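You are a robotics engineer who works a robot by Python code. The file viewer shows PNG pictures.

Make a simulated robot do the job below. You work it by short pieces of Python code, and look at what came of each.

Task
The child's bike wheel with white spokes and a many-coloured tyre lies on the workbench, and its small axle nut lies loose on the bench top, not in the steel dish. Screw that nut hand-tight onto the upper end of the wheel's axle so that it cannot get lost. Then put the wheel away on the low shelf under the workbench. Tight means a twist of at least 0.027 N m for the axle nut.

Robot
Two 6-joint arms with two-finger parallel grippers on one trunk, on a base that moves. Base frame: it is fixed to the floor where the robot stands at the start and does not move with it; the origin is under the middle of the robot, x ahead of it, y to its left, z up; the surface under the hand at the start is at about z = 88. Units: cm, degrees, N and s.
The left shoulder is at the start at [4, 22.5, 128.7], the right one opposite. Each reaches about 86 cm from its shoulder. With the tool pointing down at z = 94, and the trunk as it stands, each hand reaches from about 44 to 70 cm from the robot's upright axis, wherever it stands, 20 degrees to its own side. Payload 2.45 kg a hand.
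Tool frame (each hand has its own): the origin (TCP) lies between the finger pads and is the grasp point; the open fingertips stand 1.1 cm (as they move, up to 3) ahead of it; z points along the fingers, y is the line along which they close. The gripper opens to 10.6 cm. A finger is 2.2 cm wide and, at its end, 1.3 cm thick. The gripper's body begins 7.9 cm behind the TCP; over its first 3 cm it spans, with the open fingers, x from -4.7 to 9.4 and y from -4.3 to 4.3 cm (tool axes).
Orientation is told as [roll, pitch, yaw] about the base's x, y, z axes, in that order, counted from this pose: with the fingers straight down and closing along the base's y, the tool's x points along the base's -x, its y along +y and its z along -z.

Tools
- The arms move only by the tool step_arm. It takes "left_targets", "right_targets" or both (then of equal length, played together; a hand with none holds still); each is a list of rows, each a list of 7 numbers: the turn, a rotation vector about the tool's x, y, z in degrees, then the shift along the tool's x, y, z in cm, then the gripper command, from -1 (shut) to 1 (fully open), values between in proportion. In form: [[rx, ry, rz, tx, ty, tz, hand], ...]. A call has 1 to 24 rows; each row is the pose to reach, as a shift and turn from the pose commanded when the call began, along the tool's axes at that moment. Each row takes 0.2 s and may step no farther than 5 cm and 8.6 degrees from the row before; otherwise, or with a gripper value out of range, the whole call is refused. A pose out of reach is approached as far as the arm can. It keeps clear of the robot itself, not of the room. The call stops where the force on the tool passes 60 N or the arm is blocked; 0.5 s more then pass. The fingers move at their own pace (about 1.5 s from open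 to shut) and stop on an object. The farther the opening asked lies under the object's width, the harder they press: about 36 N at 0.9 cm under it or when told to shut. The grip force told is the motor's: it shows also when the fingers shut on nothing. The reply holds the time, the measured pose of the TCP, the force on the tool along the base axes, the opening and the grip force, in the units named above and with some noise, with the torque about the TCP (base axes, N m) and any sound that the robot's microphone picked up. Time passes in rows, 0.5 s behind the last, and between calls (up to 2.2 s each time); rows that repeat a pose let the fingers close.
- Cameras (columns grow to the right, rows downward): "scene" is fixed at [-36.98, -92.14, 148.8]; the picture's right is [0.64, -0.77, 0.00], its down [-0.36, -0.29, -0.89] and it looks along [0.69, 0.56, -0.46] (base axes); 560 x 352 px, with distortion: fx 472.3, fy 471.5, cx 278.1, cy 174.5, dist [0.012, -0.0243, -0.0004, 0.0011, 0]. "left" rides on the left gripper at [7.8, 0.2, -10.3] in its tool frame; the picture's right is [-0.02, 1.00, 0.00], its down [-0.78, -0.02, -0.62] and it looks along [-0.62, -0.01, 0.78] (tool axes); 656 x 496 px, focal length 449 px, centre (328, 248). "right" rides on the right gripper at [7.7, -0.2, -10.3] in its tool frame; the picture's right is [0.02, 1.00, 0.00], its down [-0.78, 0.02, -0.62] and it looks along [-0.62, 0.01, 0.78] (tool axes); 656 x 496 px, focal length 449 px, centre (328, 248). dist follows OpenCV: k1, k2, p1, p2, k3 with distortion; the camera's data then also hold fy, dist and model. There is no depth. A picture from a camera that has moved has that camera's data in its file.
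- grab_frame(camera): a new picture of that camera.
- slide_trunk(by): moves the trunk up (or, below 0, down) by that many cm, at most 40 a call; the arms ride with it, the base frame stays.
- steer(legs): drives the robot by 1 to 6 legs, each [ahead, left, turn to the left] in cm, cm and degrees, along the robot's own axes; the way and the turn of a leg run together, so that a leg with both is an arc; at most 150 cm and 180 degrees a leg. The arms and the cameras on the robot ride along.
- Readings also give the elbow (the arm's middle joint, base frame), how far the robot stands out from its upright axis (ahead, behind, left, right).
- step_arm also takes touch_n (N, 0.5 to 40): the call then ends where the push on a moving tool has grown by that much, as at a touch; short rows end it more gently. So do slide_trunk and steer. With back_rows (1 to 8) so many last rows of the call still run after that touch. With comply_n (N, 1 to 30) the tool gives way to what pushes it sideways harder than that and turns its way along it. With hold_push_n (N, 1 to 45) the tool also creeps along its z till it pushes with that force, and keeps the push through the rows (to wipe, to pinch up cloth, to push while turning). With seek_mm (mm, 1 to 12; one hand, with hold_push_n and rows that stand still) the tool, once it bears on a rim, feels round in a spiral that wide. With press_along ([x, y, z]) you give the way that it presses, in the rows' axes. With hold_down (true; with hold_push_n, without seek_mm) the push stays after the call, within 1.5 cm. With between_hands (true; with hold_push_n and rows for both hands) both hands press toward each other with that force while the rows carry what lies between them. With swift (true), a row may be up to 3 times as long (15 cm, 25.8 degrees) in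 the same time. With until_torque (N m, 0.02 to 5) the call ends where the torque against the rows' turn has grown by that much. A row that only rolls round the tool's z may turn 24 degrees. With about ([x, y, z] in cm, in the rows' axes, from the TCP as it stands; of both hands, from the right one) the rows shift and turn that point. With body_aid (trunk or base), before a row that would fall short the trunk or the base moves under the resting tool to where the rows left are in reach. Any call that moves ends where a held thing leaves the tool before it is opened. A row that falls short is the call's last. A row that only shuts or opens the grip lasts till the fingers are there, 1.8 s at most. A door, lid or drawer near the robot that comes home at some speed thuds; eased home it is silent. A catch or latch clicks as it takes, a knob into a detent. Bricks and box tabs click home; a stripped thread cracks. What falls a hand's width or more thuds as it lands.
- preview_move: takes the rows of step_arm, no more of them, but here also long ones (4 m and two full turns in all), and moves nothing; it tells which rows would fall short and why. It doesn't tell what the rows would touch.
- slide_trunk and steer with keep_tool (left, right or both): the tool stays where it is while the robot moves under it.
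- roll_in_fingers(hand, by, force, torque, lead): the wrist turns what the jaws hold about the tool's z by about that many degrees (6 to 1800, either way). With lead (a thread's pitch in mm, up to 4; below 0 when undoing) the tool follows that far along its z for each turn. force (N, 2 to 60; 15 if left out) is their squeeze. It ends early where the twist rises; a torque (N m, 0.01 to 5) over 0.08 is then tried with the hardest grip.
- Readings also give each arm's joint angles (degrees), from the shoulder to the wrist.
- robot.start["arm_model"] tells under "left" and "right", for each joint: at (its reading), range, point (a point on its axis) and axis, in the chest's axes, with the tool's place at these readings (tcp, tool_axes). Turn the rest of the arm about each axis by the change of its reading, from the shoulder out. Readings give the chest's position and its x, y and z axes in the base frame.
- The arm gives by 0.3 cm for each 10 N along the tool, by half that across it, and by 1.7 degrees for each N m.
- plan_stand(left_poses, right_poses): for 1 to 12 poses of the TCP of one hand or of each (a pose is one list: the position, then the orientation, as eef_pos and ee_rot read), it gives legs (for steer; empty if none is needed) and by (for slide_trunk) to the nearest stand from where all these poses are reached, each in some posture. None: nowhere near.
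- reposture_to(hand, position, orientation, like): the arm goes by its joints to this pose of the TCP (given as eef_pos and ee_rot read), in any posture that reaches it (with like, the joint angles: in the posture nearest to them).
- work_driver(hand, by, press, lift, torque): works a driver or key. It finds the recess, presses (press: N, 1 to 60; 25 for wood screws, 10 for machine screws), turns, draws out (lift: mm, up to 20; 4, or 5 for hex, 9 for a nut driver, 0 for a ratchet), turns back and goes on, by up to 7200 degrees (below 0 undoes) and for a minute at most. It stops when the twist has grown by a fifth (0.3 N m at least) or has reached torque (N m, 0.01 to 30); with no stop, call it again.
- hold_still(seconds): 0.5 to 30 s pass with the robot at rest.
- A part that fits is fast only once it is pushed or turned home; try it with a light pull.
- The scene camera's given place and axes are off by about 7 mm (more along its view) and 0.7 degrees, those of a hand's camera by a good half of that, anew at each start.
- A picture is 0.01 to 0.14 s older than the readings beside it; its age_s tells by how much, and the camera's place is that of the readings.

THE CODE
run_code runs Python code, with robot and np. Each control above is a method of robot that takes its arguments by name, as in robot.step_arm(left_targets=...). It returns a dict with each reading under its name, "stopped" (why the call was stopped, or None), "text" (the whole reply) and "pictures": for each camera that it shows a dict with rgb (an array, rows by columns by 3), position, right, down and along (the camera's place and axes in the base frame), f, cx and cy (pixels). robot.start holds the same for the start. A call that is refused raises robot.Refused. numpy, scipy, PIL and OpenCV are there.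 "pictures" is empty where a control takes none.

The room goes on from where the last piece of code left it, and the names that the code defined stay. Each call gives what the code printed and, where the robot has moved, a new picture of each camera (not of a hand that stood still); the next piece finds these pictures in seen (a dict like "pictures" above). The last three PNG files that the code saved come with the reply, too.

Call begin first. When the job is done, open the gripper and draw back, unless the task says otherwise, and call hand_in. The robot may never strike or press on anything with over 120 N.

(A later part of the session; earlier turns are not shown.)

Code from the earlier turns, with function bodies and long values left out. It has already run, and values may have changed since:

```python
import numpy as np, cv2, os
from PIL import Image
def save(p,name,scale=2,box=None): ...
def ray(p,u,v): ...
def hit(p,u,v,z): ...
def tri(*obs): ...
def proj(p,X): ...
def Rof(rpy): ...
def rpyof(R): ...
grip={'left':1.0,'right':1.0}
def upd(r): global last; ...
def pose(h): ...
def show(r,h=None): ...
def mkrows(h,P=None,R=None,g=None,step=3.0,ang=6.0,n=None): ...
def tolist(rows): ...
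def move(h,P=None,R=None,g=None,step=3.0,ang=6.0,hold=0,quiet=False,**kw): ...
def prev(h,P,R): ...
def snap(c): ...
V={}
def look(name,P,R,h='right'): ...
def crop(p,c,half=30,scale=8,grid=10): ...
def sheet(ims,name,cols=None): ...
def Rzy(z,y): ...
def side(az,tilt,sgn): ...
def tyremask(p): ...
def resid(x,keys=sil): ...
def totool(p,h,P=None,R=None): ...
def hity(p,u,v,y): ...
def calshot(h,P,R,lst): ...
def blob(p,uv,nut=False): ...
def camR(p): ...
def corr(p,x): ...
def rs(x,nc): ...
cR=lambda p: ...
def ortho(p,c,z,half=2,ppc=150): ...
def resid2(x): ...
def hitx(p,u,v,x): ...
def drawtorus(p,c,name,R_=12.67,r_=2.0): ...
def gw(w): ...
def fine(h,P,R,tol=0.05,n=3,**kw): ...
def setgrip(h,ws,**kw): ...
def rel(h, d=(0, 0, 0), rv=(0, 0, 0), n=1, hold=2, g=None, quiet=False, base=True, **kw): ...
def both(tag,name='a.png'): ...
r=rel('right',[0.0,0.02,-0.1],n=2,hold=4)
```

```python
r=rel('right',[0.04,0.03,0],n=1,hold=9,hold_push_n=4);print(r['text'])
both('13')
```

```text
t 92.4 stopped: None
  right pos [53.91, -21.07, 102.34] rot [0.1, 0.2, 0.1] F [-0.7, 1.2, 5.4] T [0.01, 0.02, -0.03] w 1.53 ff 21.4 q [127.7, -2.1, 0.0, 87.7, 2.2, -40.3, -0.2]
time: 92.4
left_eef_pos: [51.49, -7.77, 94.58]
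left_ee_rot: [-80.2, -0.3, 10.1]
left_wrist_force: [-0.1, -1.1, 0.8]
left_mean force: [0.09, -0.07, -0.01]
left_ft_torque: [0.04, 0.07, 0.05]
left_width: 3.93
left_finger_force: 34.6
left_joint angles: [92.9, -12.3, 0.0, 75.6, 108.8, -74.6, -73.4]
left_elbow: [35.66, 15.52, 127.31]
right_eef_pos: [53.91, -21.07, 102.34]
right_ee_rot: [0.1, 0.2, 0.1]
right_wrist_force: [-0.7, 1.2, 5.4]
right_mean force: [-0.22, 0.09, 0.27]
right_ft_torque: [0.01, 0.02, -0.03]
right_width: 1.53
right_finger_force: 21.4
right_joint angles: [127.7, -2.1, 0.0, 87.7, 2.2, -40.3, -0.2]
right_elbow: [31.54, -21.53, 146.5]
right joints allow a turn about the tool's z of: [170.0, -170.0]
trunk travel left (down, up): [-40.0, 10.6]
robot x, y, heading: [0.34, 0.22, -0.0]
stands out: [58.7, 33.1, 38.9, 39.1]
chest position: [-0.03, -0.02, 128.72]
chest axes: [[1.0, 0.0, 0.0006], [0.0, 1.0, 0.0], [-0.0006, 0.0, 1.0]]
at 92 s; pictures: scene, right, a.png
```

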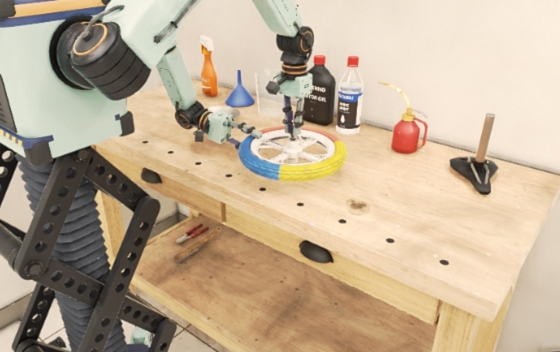

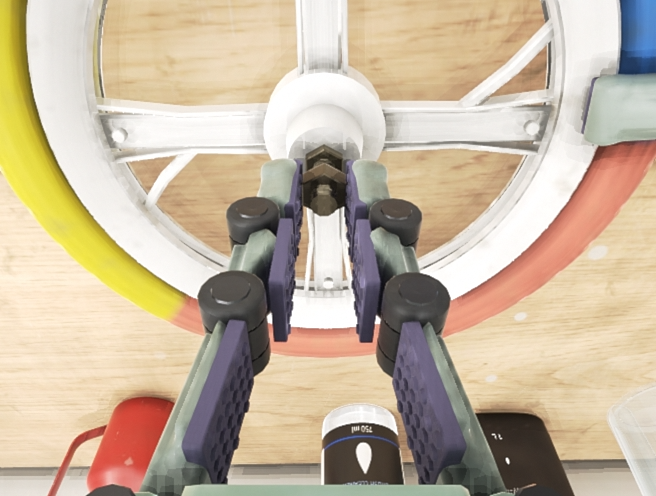

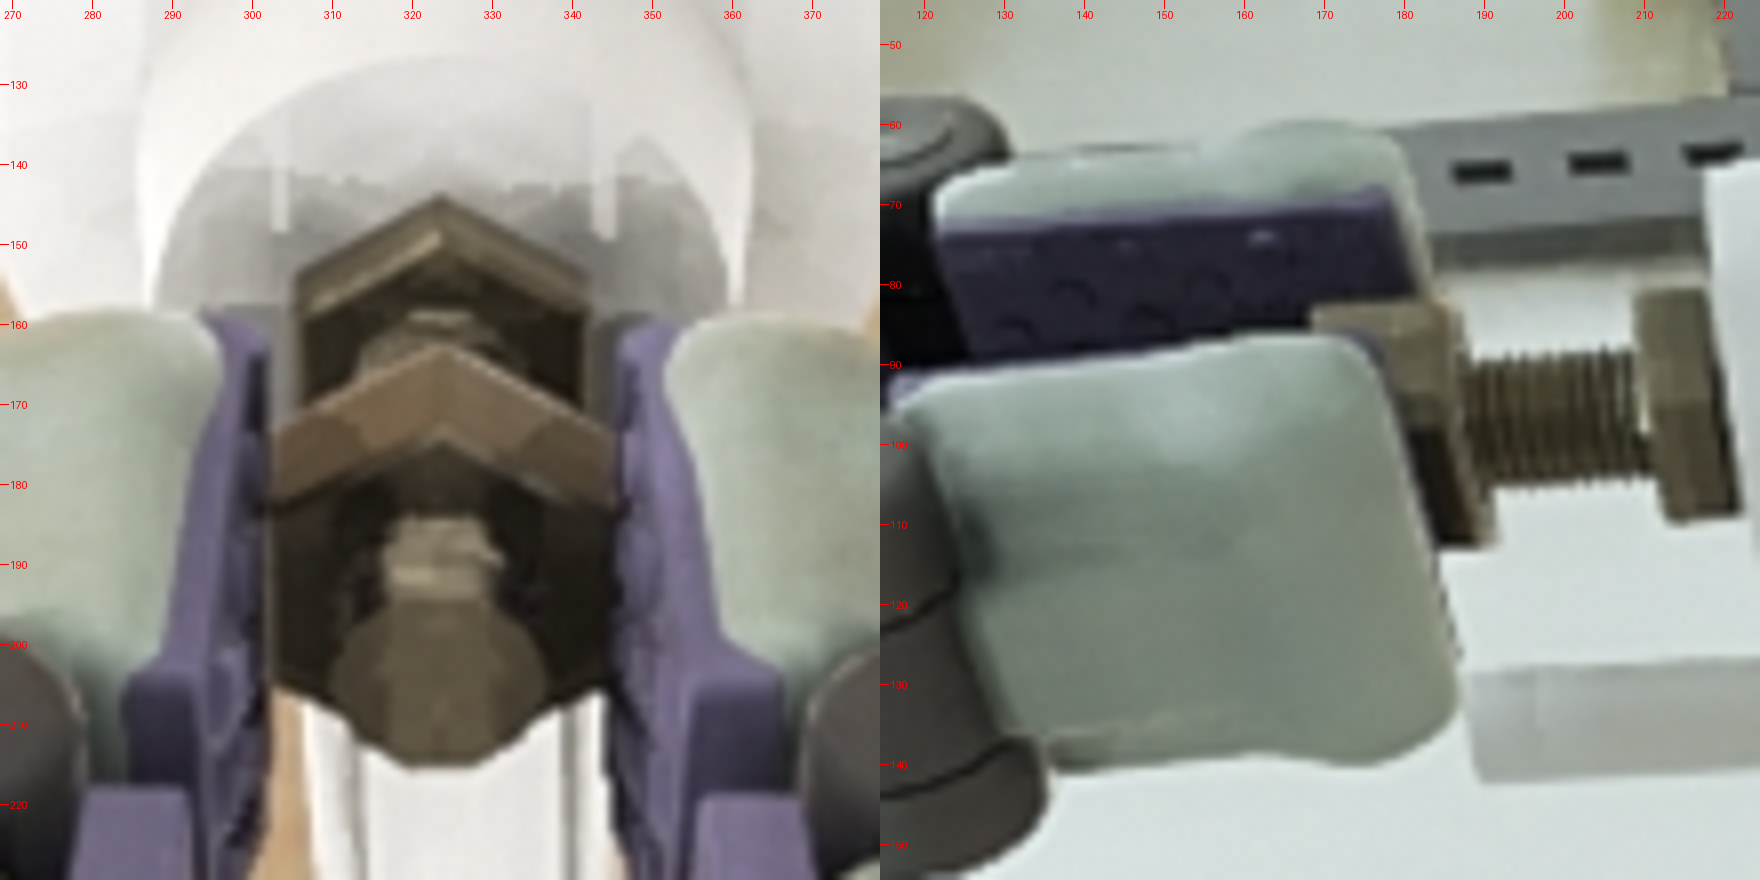

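```python
def roll(deg,step=12,hold=3,**kw):
    n=int(np.ceil(abs(deg)/step))
    rows=[[0,0,deg*(i+1)/n,0,0,0,grip['right']] for i in range(n)];rows+=[rows[-1]]*hold
    r=upd(robot.step_arm(right_targets=tolist(rows),**kw));show(r);return r
r=roll(150,10,hold_push_n=4,until_torque=0.12)
print(r.get('right_mean force'))
both('14')
```

```text
t 96.1 stopped: None
  left pos [51.5, -7.77, 94.57] rot [-80.2, -0.2, 10.0] F [-0.1, -0.1, 0.0] T [0.03, 0.01, -0.01] w 3.93 ff 34.7 q [92.9, -12.3, 0.0, 75.6, 108.7, -74.7, -73.4]
  right pos [53.94, -21.05, 102.29] rot [-0.2, 0.2, -149.7] F [0.7, -0.1, 3.1] T [-0.01, 0.04, 0.02] w 1.53 ff 20.5 q [127.8, -2.0, 0.0, 88.0, 2.4, -39.7, 149.5]
[-0.56, -0.31, 4.2]
at 96 s; pictures: scene, right, a.png
```

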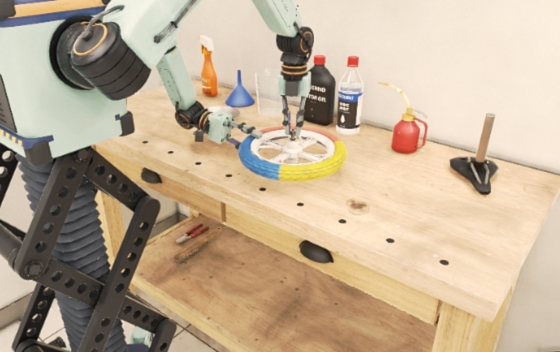

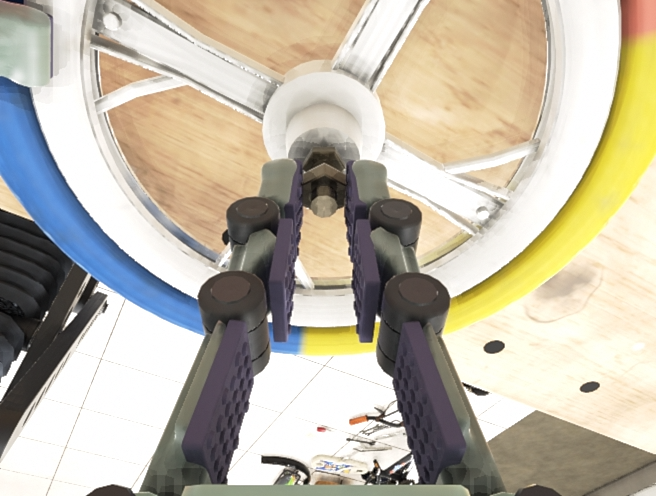

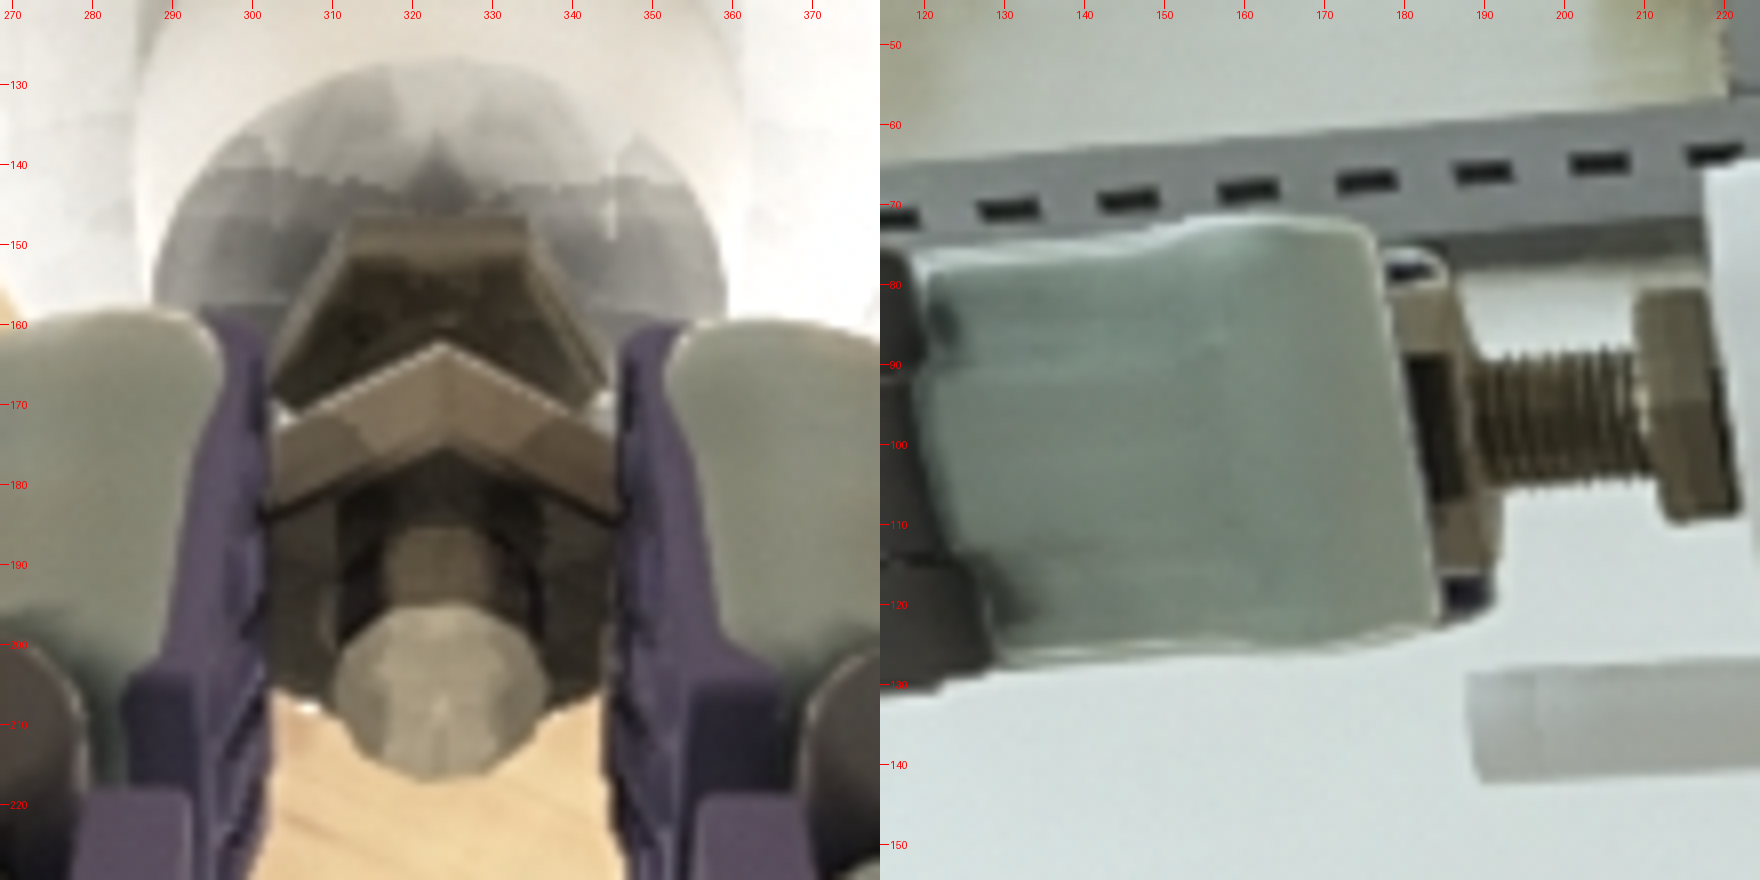

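```python
r=rel('right',[0,0,0.14],n=1,hold=3);print(r['right_mean force'])
r=upd(robot.roll_in_fingers(hand='right',by=720,force=15,torque=0.06,lead=1.25));print(r['text'])
both('15')
```

```text
t 97.4 stopped: None
  right pos [53.93, -21.04, 102.29] rot [0.0, 0.0, -150.2] F [0.6, 2.0, -0.4] T [0.08, 0.0, 0.02] w 1.53 ff 20.6 q [127.9, -2.2, 0.0, 88.1, 2.1, -39.7, 150.3]
[-0.05, 2.68, 0.06]
time: 142.3
left_eef_pos: [51.52, -7.77, 94.56]
left_ee_rot: [-80.2, -0.3, 10.0]
left_wrist_force: [0.4, -0.1, 0.1]
left_mean force: [-0.12, -0.43, 0.22]
left_ft_torque: [0.08, 0.04, -0.02]
left_width: 3.93
left_finger_force: 34.3
left_joint angles: [92.9, -12.3, 0.0, 75.6, 108.7, -74.7, -73.4]
left_elbow: [35.66, 15.52, 127.31]
right_eef_pos: [53.99, -21.12, 102.07]
right_ee_rot: [-0.5, 0.6, -150.2]
right_wrist_force: [-0.8, 0.3, 0.2]
right_mean force: [-0.22, -0.21, 0.1]
right_ft_torque: [0.0, -0.03, -0.01]
right_width: 2.33
right_finger_force: 0.1
right_joint angles: [127.6, -1.7, 0.0, 88.3, 3.0, -38.9, 149.2]
right_elbow: [31.69, -21.56, 146.25]
trunk travel left (down, up): [-40.0, 10.6]
robot x, y, heading: [0.34, 0.22, -0.0]
stands out: [63.2, 33.1, 38.9, 39.1]
chest position: [0.02, 0.09, 128.8]
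chest axes: [[1.0, 0.0, -0.0001], [0.0, 1.0, 0.0001], [0.0001, -0.0001, 1.0]]
fingers rolled: 720.0
strokes: 5
at 142 s; pictures: scene, right, a.png
```

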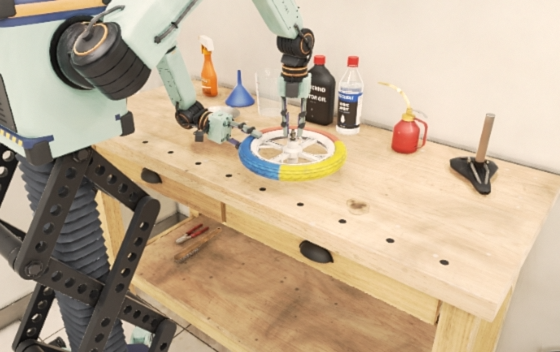

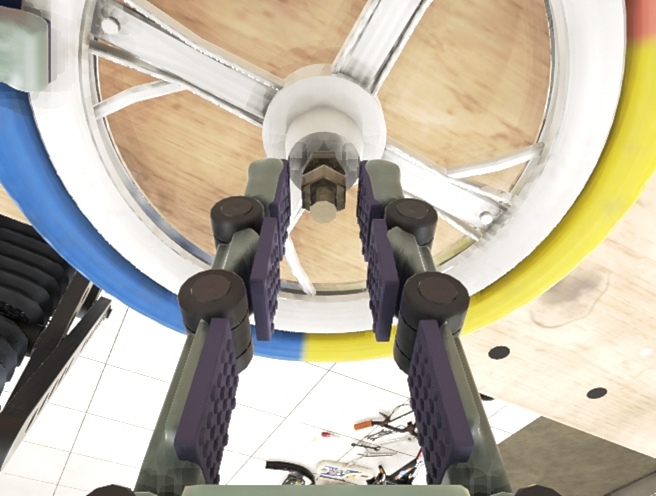

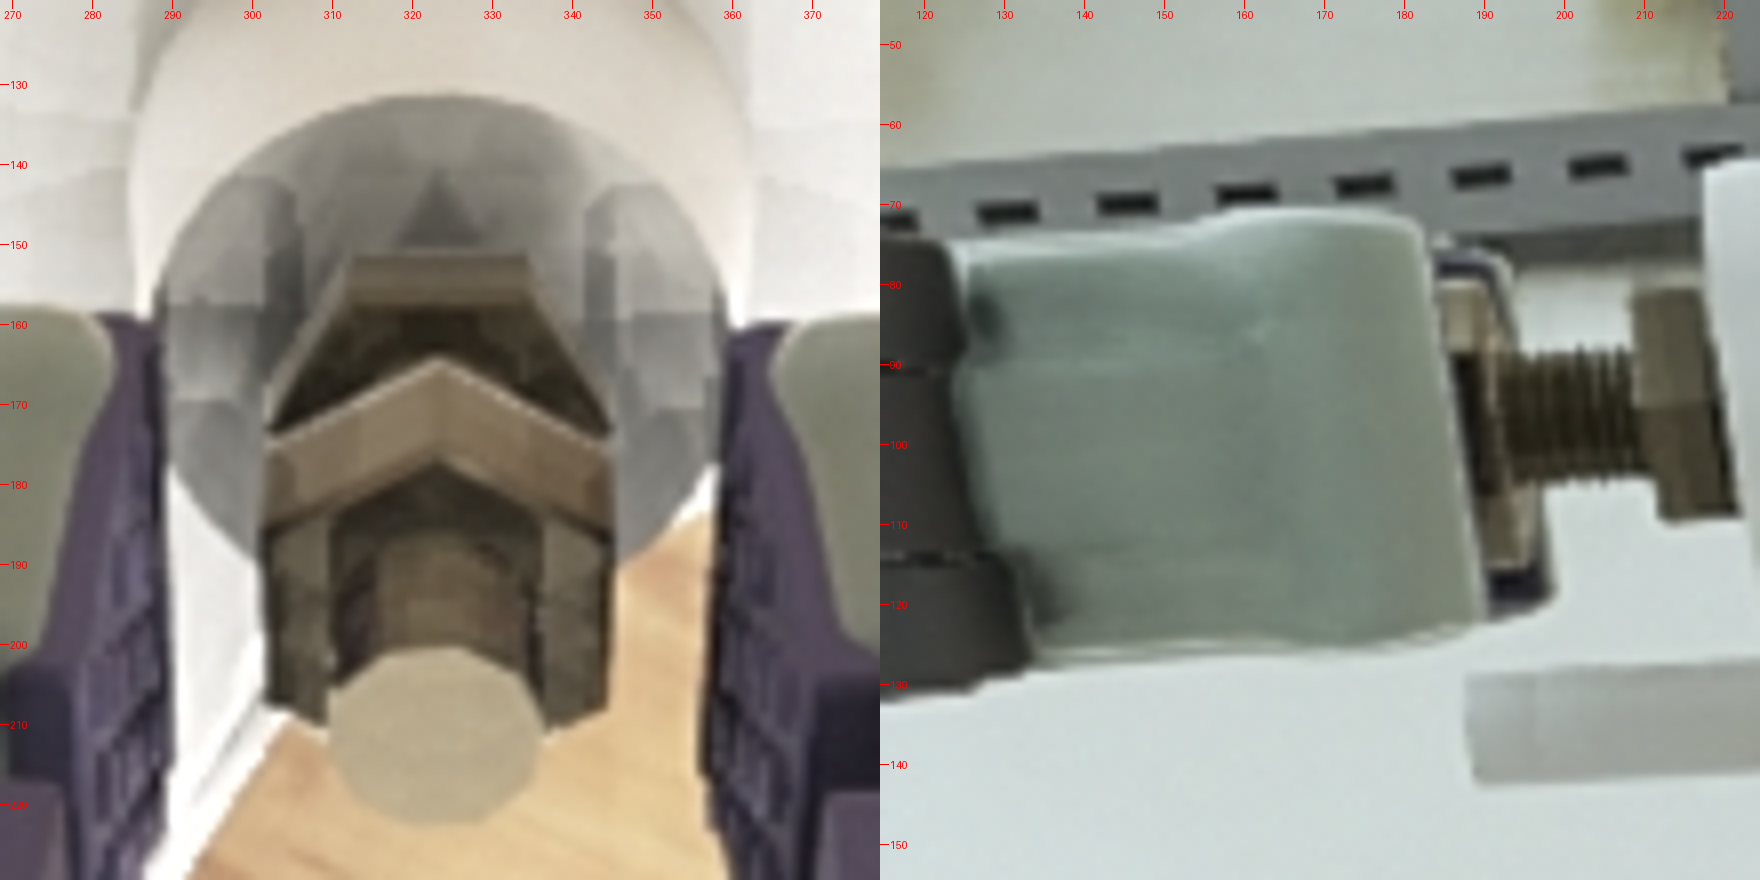

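```python
grip['right']=gw(2.33)
r=rel('right',[0,0,0.13],n=1,hold=2)
both('16','b.png')
r=upd(robot.roll_in_fingers(hand='right',by=1800,force=15,torque=0.06,lead=1.0));show(r);print(r['text'][-200:])
both('17')
```

```text
t 143.2 stopped: None
  right pos [53.87, -21.14, 102.16] rot [-0.5, 0.6, -150.2] F [-0.4, -0.7, 0.2] T [0.05, 0.0, 0.0] w 2.33 ff 0.0 q [127.9, -1.6, 0.0, 88.5, 2.9, -39.0, 149.2]
t 210.2 stopped: None
  left pos [51.62, -7.73, 94.64] rot [-80.1, -0.4, 10.1] F [0.8, -0.2, -0.7] T [0.1, 0.01, 0.06] w 3.93 ff 34.9 q [93.0, -12.3, 0.0, 75.7, 108.9, -74.6, -73.6]
  right pos [53.96, -21.11, 102.06] rot [-0.1, 1.2, -149.9] F [-0.1, -0.6, -0.4] T [-0.01, 0.02, 0.02] w 2.33 ff 0.0 q [128.1, -1.7, 0.0, 89.1, 2.9, -38.0, 148.9]
34, 0.22, -0.0]
stands out: [63.1, 33.1, 38.9, 39.1]
chest position: [0.03, 0.08, 128.8]
chest axes: [[1.0, 0.0, -0.0002], [0.0, 1.0, 0.0001], [0.0002, -0.0001, 1.0]]
fingers rolled: 1080.0
strokes: 7
at 210 s; pictures: scene, b.png, a.png
```

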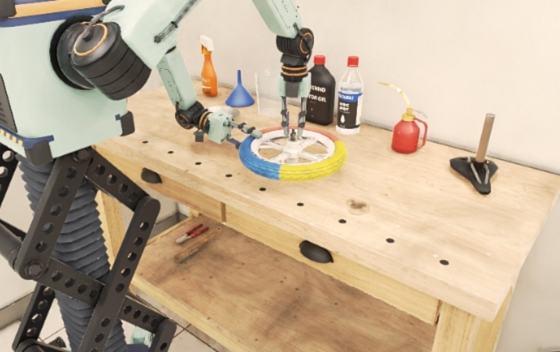

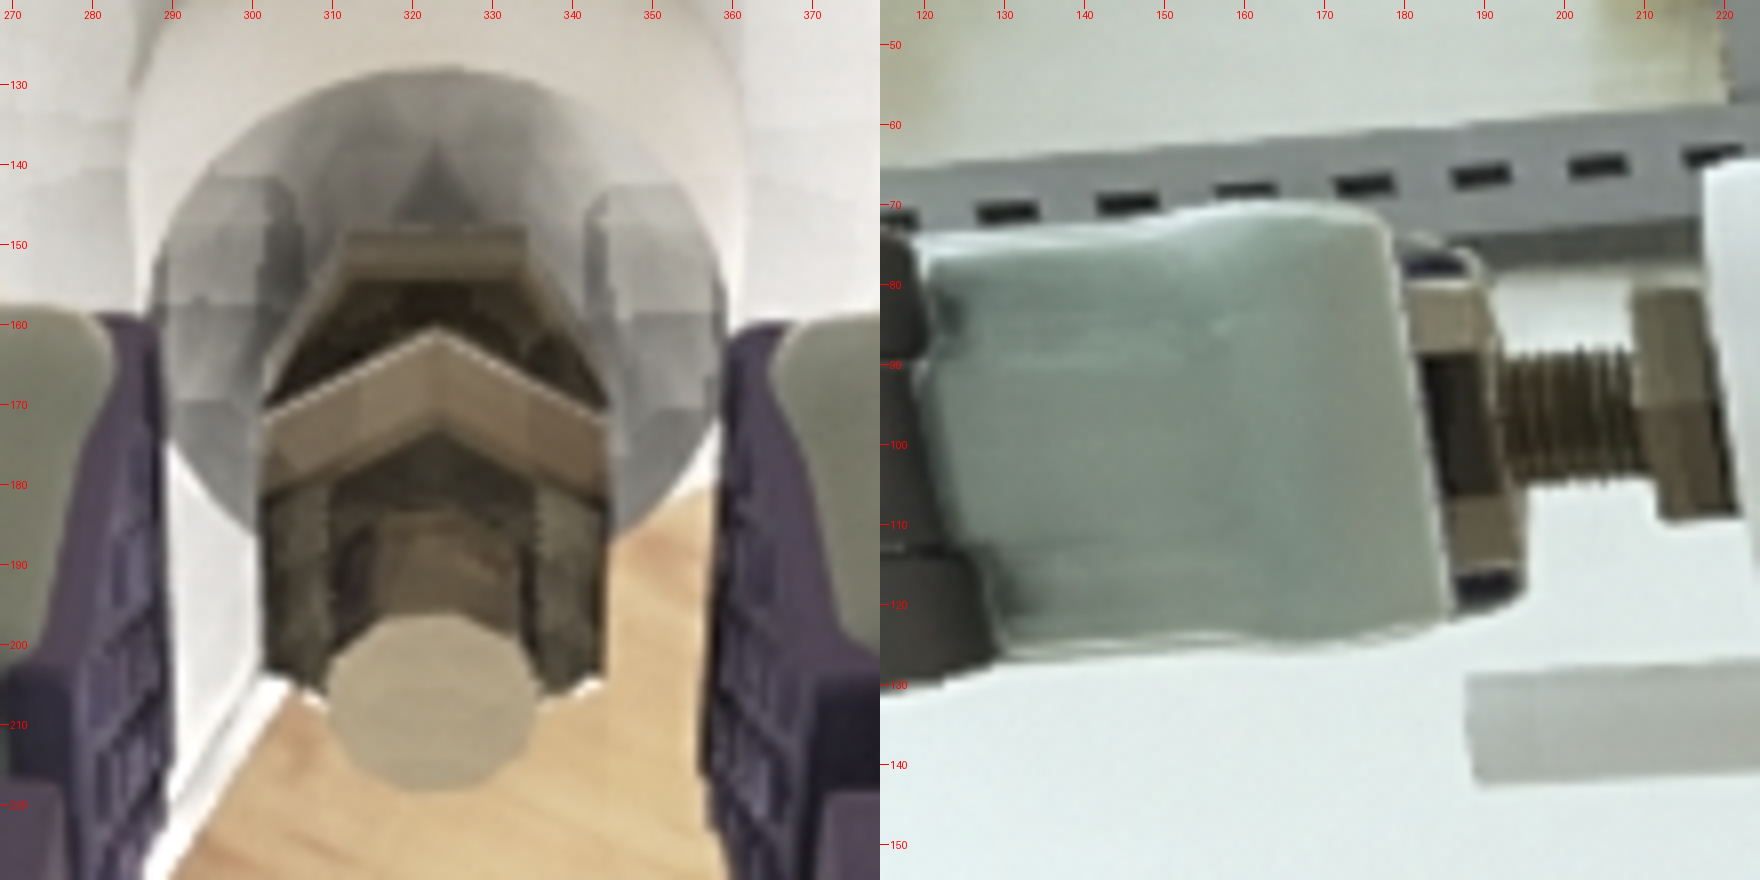

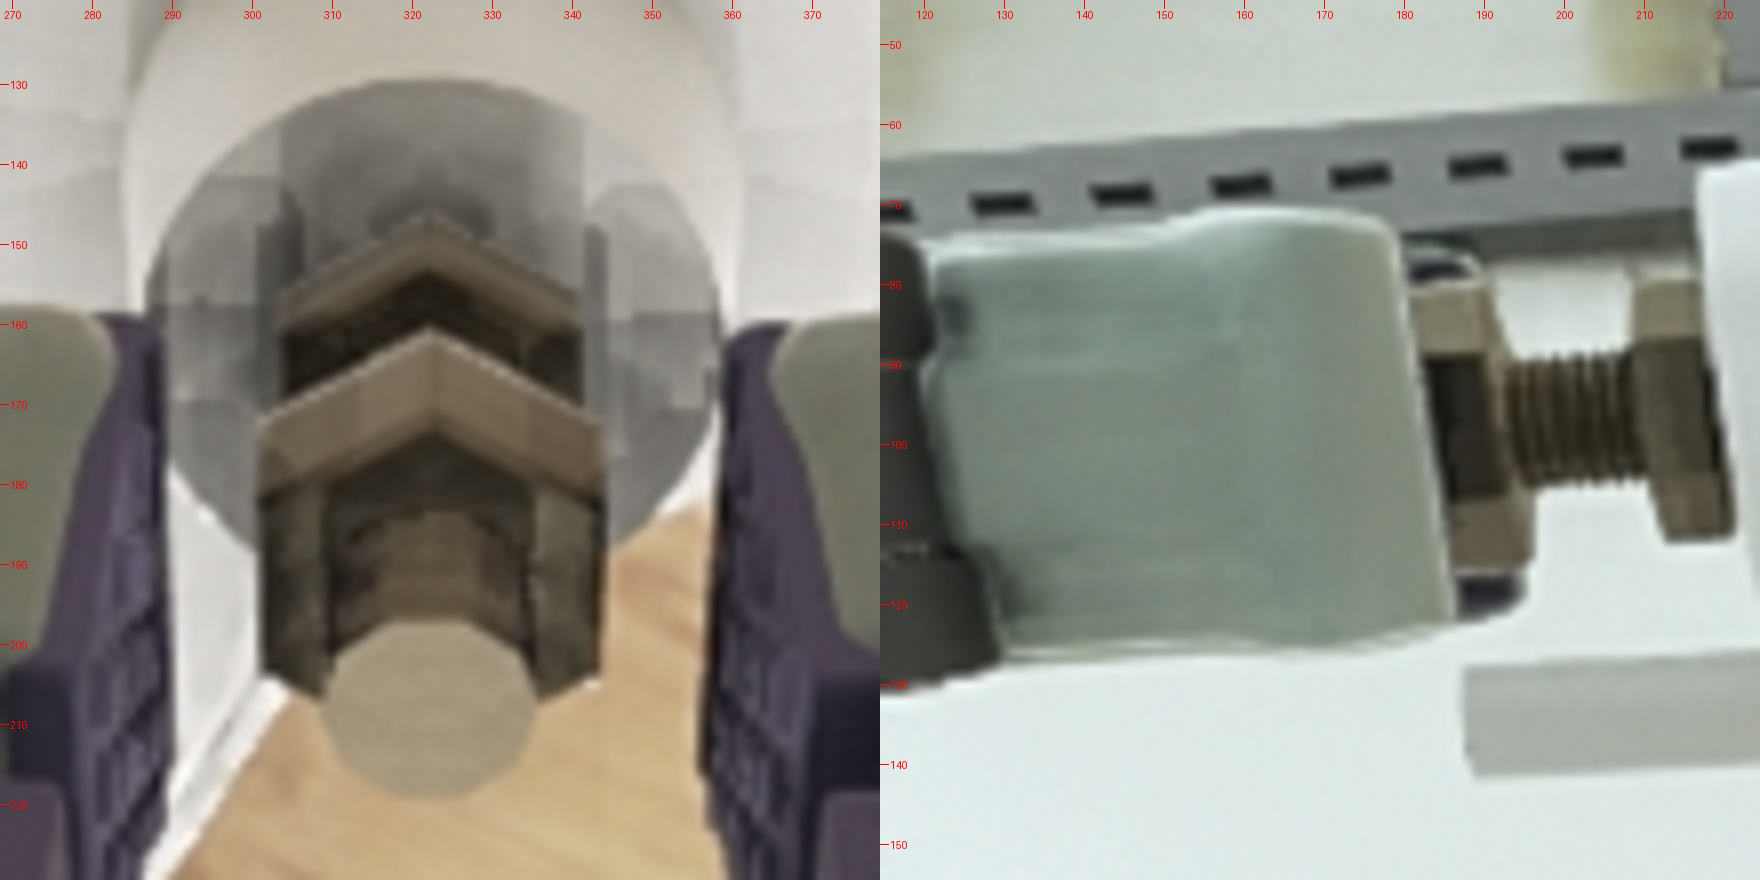

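```python
print(r['text']);print({k:v for k,v in r.items() if k not in ('text','pictures') and not k.startswith(('left_','right_'))})
sheet([Image.fromarray(V['l16']['rgb']),Image.fromarray(V['l17']['rgb']),Image.fromarray(V['r16']['rgb']),Image.fromarray(V['r17']['rgb'])],'a.png',2)
sheet([crop(V[k],(395,82),25,10) for k in ('l13','l15','l16','l17')],'b.png')
```

```text
time: 210.2
left_eef_pos: [51.62, -7.73, 94.64]
left_ee_rot: [-80.1, -0.4, 10.1]
left_wrist_force: [0.8, -0.2, -0.7]
left_mean force: [0.64, -0.71, -0.26]
left_ft_torque: [0.1, 0.01, 0.06]
left_width: 3.93
left_finger_force: 34.9
left_joint angles: [93.0, -12.3, 0.0, 75.7, 108.9, -74.6, -73.6]
left_elbow: [35.66, 15.52, 127.31]
right_eef_pos: [53.96, -21.11, 102.06]
right_ee_rot: [-0.1, 1.2, -149.9]
right_wrist_force: [-0.1, -0.6, -0.4]
right_mean force: [-0.43, 0.0, -0.56]
right_ft_torque: [-0.01, 0.02, 0.02]
right_width: 2.33
right_finger_force: 0.0
right_joint angles: [128.1, -1.7, 0.0, 89.1, 2.9, -38.0, 148.9]
right_elbow: [31.11, -21.5, 146.39]
trunk travel left (down, up): [-40.0, 10.6]
robot x, y, heading: [0.34, 0.22, -0.0]
stands out: [63.1, 33.1, 38.9, 39.1]
chest position: [0.03, 0.08, 128.8]
chest axes: [[1.0, 0.0, -0.0002], [0.0, 1.0, 0.0001], [0.0002, -0.0001, 1.0]]
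fingers rolled: 1080.0
strokes: 7
{'stopped': None, 'time': 210.2, 'trunk travel left (down, up)': [-40.0, 10.6], 'robot x, y, heading': [0.34, 0.22, -0.0], 'stands out': [63.1, 33.1, 38.9, 39.1], 'chest position': [0.03, 0.08, 128.8], 'chest axes': [[1.0, 0.0, -0.0002], [0.0, 1.0, 0.0001], [0.0002, -0.0001, 1.0]], 'fingers rolled': 1080.0, 'strokes': 7}
at 210 s; pictures: a.png, b.png
```

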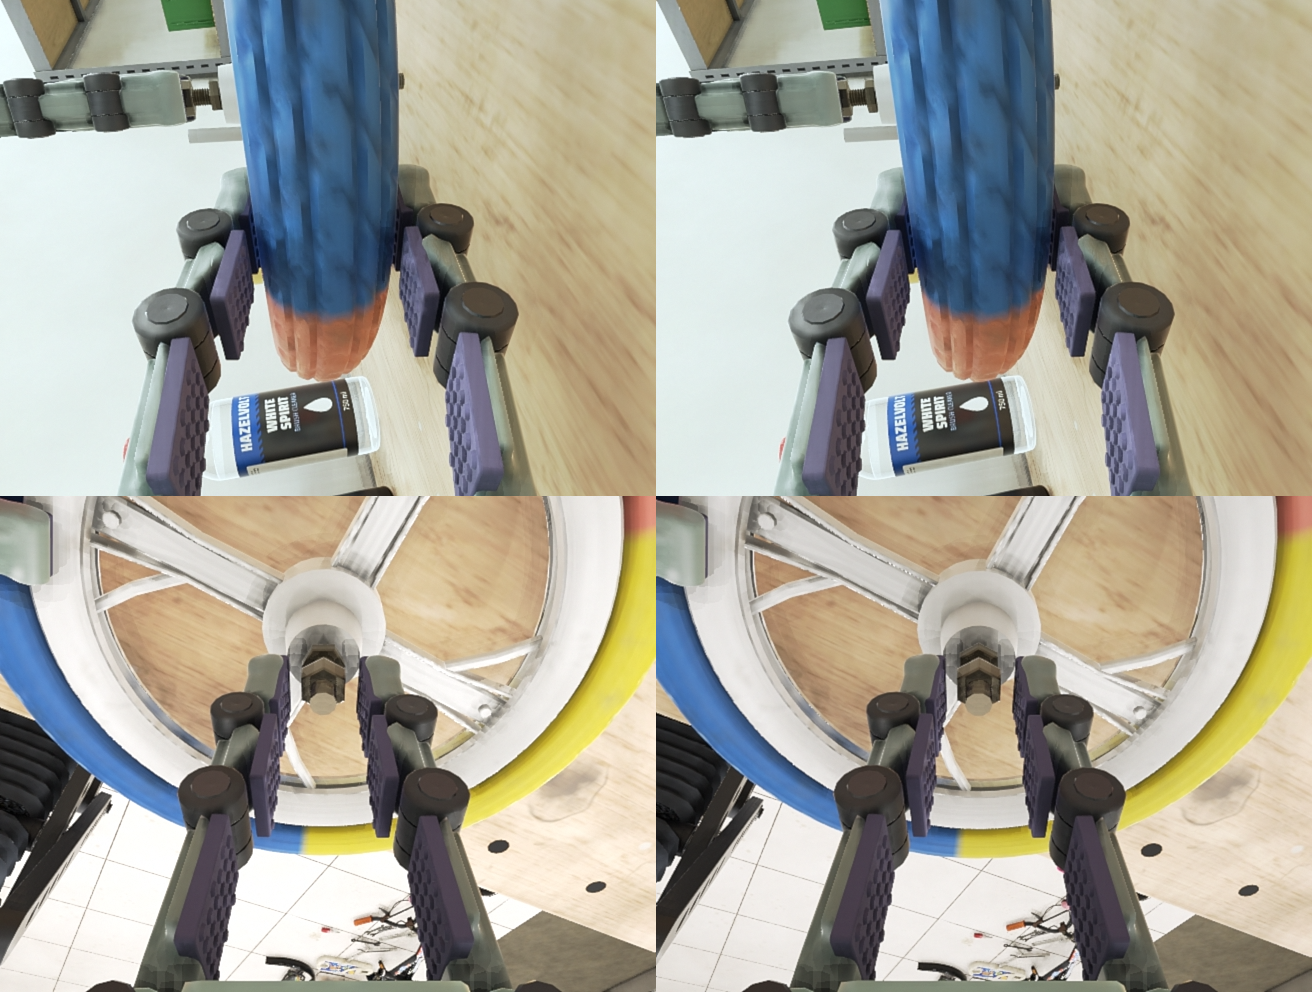

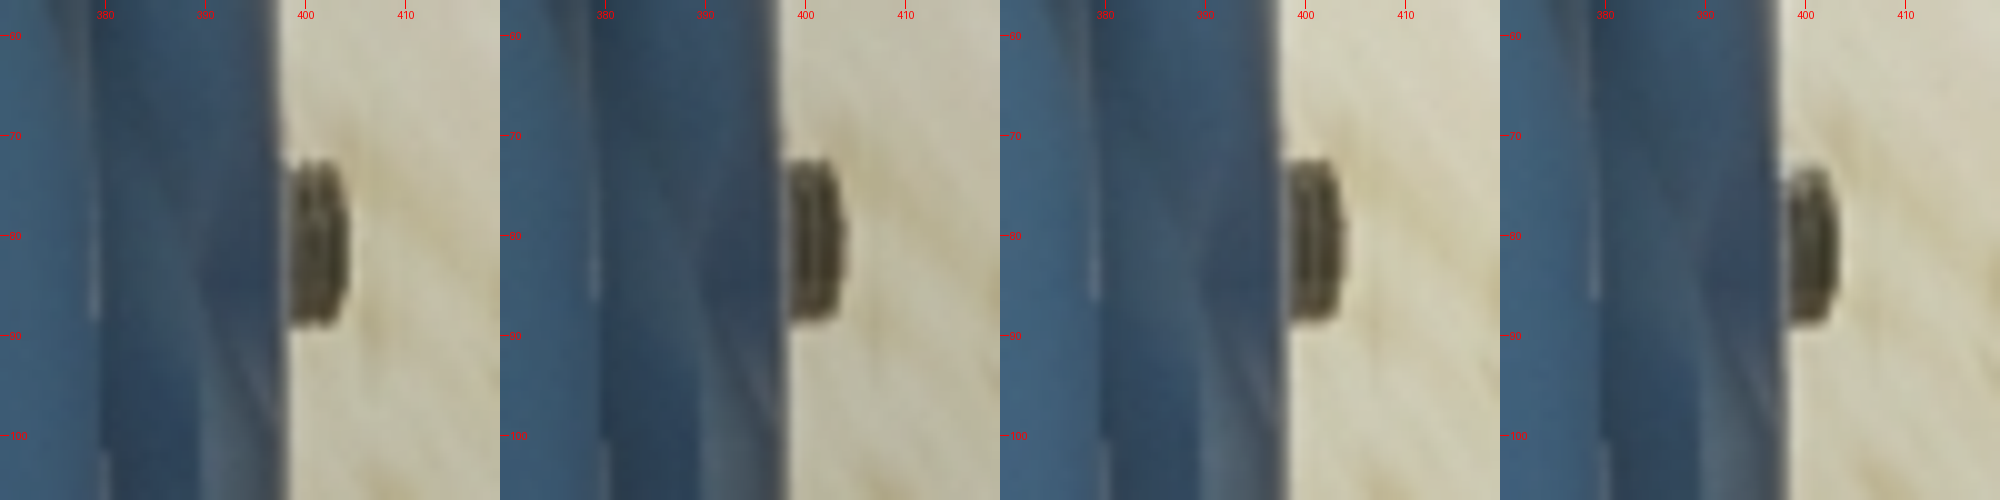

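```python
setgrip('right',[2.7,2.7])
r=roll(-180,15)
move('right',[53.95,-21.1,102.0],[0,0.4,30],hold=2)
both('18')
```

```text
t 210.8 stopped: None
  right pos [53.98, -21.12, 102.04] rot [-0.2, 1.2, -149.9] F [0.6, -0.2, 0.2] T [-0.01, 0.01, 0.0] w 2.71 ff 0.0 q [128.1, -1.7, 0.0, 89.0, 2.9, -38.0, 148.9]
t 214.0 stopped: None
  left pos [51.62, -7.73, 94.64] rot [-80.1, -0.4, 10.1] F [1.4, -0.4, -1.0] T [0.08, 0.04, 0.04] w 3.93 ff 34.8 q [93.0, -12.3, 0.0, 75.7, 108.9, -74.6, -73.6]
  right pos [53.91, -21.12, 102.06] rot [0.2, -1.2, 30.4] F [-0.7, 0.2, 0.0] T [0.02, 0.01, -0.03] w 2.71 ff 0.0 q [128.1, -1.6, 0.0, 89.1, 3.0, -38.2, -31.4]
t 214.7 stopped: None
  right pos [53.95, -21.12, 102.02] rot [0.0, 0.3, 29.9] F [0.2, 0.4, -0.2] T [-0.03, 0.0, 0.0] w 2.71 ff 0.0 q [127.5, -2.1, 0.0, 87.7, 1.9, -40.1, -29.7]
at 215 s; pictures: scene, right, a.png
```

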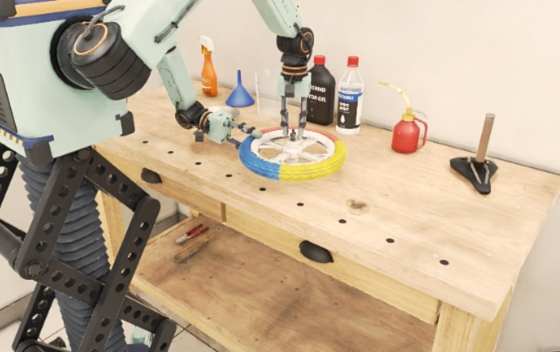

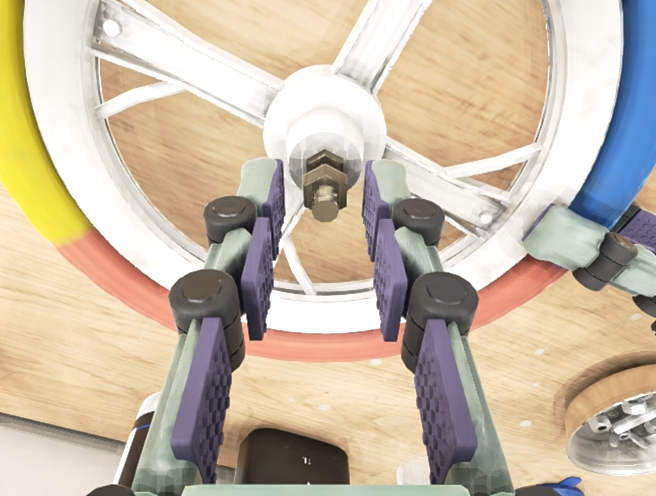

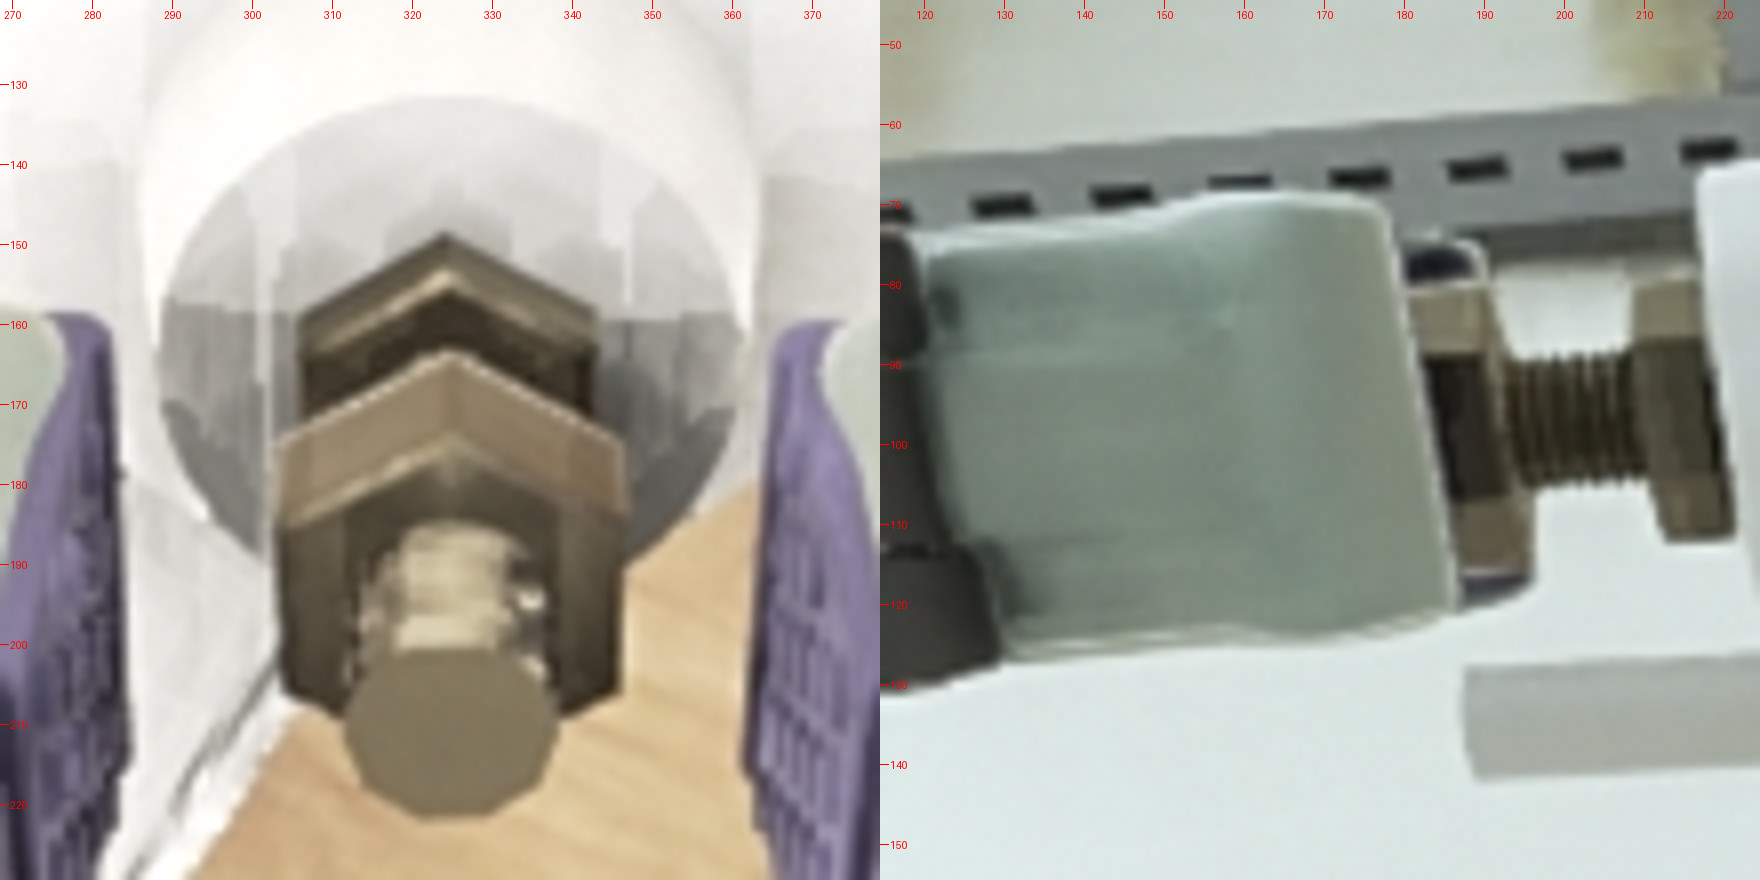

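```python
def sample(n=12,h='right'):
    T=[];F=[]
    for i in range(n):
        r=upd(robot.hold_still(seconds=0.5));T.append(r[h+'_ft_torque']);F.append(r[h+'_mean force'])
    T=np.array(T);F=np.array(F)
    print('  T mean',np.round(T.mean(0),3).tolist(),'sd',np.round(T.std(0),3).tolist(),'F',np.round(F.mean(0),2).tolist())
    return T,F
T0,F0=sample(20)
setgrip('right',[2.2,1.85,1.85,1.5,1.5,1.1,1.1,0.5,0.5,0.5])
sample(12)
Ts=[]
for i in range(10):
    r=upd(robot.step_arm(right_targets=[[0,0,3,0,0,0,grip['right']]]));Ts.append(r['right_ft_torque'][2])
print(Ts,np.mean(Ts));show(r)
sample(12)
both('19')
```

```text
T mean [-0.003, -0.001, 0.004] sd [0.025, 0.021, 0.017] F [-0.06, 0.0, 0.0]
t 227.7 stopped: None
  right pos [54.11, -21.14, 102.09] rot [0.0, 0.3, 29.9] F [-1.1, 1.8, 0.1] T [0.06, 0.09, 0.05] w 1.5 ff 36.1 q [127.3, -2.1, 0.0, 87.5, 1.9, -40.1, -29.7]
  T mean [0.07, 0.061, 0.009] sd [0.019, 0.021, 0.024] F [-1.22, 2.8, 0.19]
[0.02, 0.04, 0.05, 0.0, 0.03, 0.02, 0.01, 0.04, 0.03, 0.03] 0.027000000000000003
t 241.1 stopped: None
  left pos [51.64, -7.75, 94.65] rot [-80.1, -0.2, 10.3] F [1.7, -2.1, -0.3] T [0.11, 0.03, 0.16] w 3.93 ff 34.5 q [93.1, -12.4, 0.0, 75.8, 109.2, -74.5, -73.6]
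  right pos [54.08, -21.11, 102.09] rot [0.0, 0.4, -0.1] F [-1.4, 1.3, 0.6] T [0.15, 0.04, 0.03] w 1.5 ff 35.5 q [127.3, -2.2, 0.0, 87.4, 2.1, -40.1, 0.3]
  T mean [0.093, 0.052, 0.009] sd [0.027, 0.022, 0.018] F [-1.37, 1.46, 0.29]
at 247 s; pictures: scene, right, a.png
```

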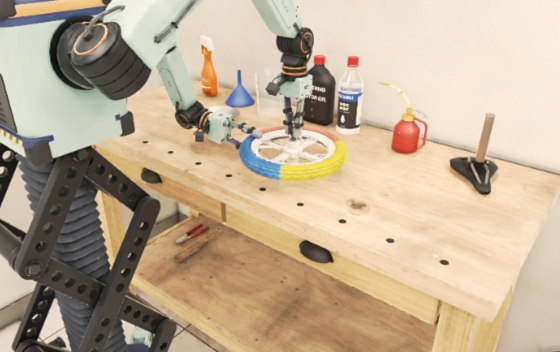

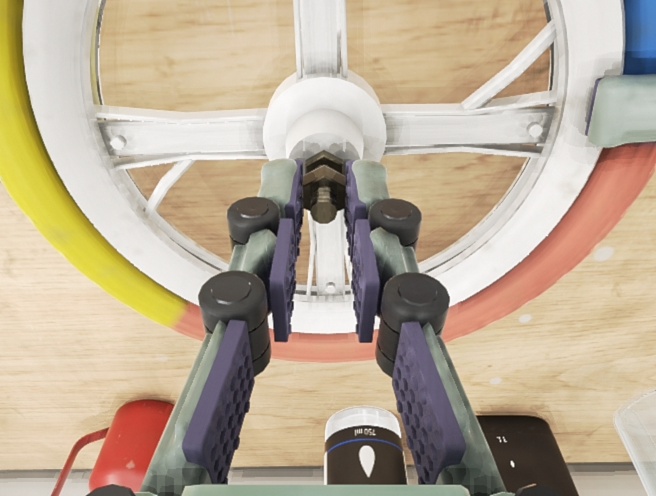

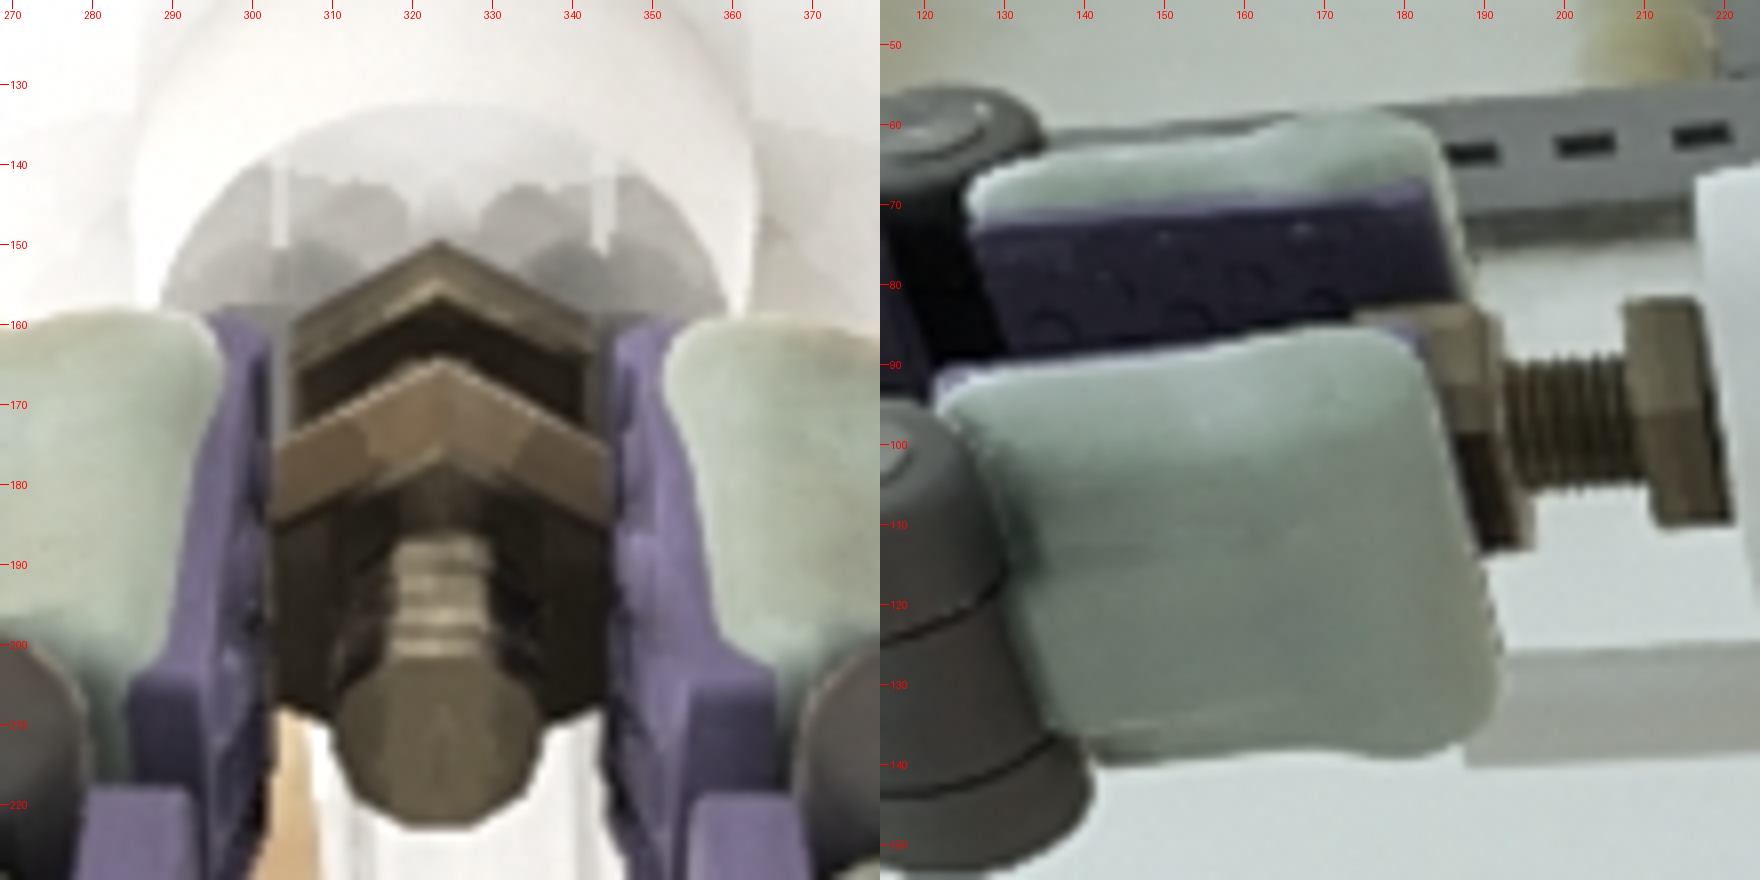

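```python
for i in range(3):
    r=rel('right',[0,0,-0.2],n=2,hold=3);print(r['right_mean force'],r['left_mean force'])
both('20','b.png')
def steps(n,d):
    Ts=[]
    for i in range(n):
        r=upd(robot.step_arm(right_targets=[[0,0,d,0,0,0,grip['right']]]));Ts.append(r['right_ft_torque'][2])
        if r['stopped'] or (len(Ts)>=2 and np.mean(Ts[-2:])>0.11): print('stop',r['stopped']);break
    print(Ts,np.mean(Ts));show(r)
steps(10,3)
sample(10)
both('21')
```

```text
t 248.2 stopped: None
  right pos [54.09, -21.1, 102.09] rot [-0.1, 0.3, -0.1] F [-2.0, 0.5, 4.5] T [0.05, 0.06, 0.01] w 1.5 ff 36.3 q [127.3, -2.3, 0.0, 87.5, 2.0, -40.0, 0.5]
[-1.6, 0.86, 3.96] [1.35, -2.27, 0.39]
t 249.3 stopped: None
  right pos [54.06, -21.12, 102.09] rot [0.0, 0.1, -0.2] F [-1.8, 2.6, 7.3] T [0.07, 0.05, 0.0] w 1.46 ff 35.9 q [127.3, -2.2, 0.0, 87.6, 2.0, -39.7, 0.4]
[-1.72, 1.87, 7.76] [2.14, -2.69, 0.26]
t 250.4 stopped: None
  right pos [54.12, -21.12, 102.09] rot [0.0, 0.2, -0.2] F [-3.7, 2.7, 13.7] T [0.1, 0.12, 0.01] w 1.46 ff 35.6 q [127.0, -2.1, 0.0, 87.1, 1.9, -40.1, 0.4]
[-3.65, 1.73, 14.06] [3.31, -3.89, 0.25]
[0.06, 0.08, 0.06, 0.1, 0.1, 0.08, 0.09, 0.08, 0.05, 0.06] 0.076
t 258.1 stopped: None
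  left pos [51.64, -7.81, 94.55] rot [-79.9, -0.4, 10.5] F [3.0, -3.4, -0.1] T [0.22, 0.05, 0.32] w 3.93 ff 34.4 q [93.2, -12.5, 0.0, 76.0, 109.5, -74.3, -73.7]
  right pos [54.12, -21.1, 102.08] rot [0.0, -0.2, -29.5] F [-1.2, 2.0, 12.2] T [0.07, 0.1, 0.06] w 1.5 ff 36.1 q [127.3, -2.2, 0.0, 87.5, 1.9, -39.6, 29.9]
  T mean [0.036, 0.064, 0.032] sd [0.022, 0.026, 0.023] F [-1.95, 2.41, 12.04]
at 263 s; pictures: scene, right, b.png, a.png
```

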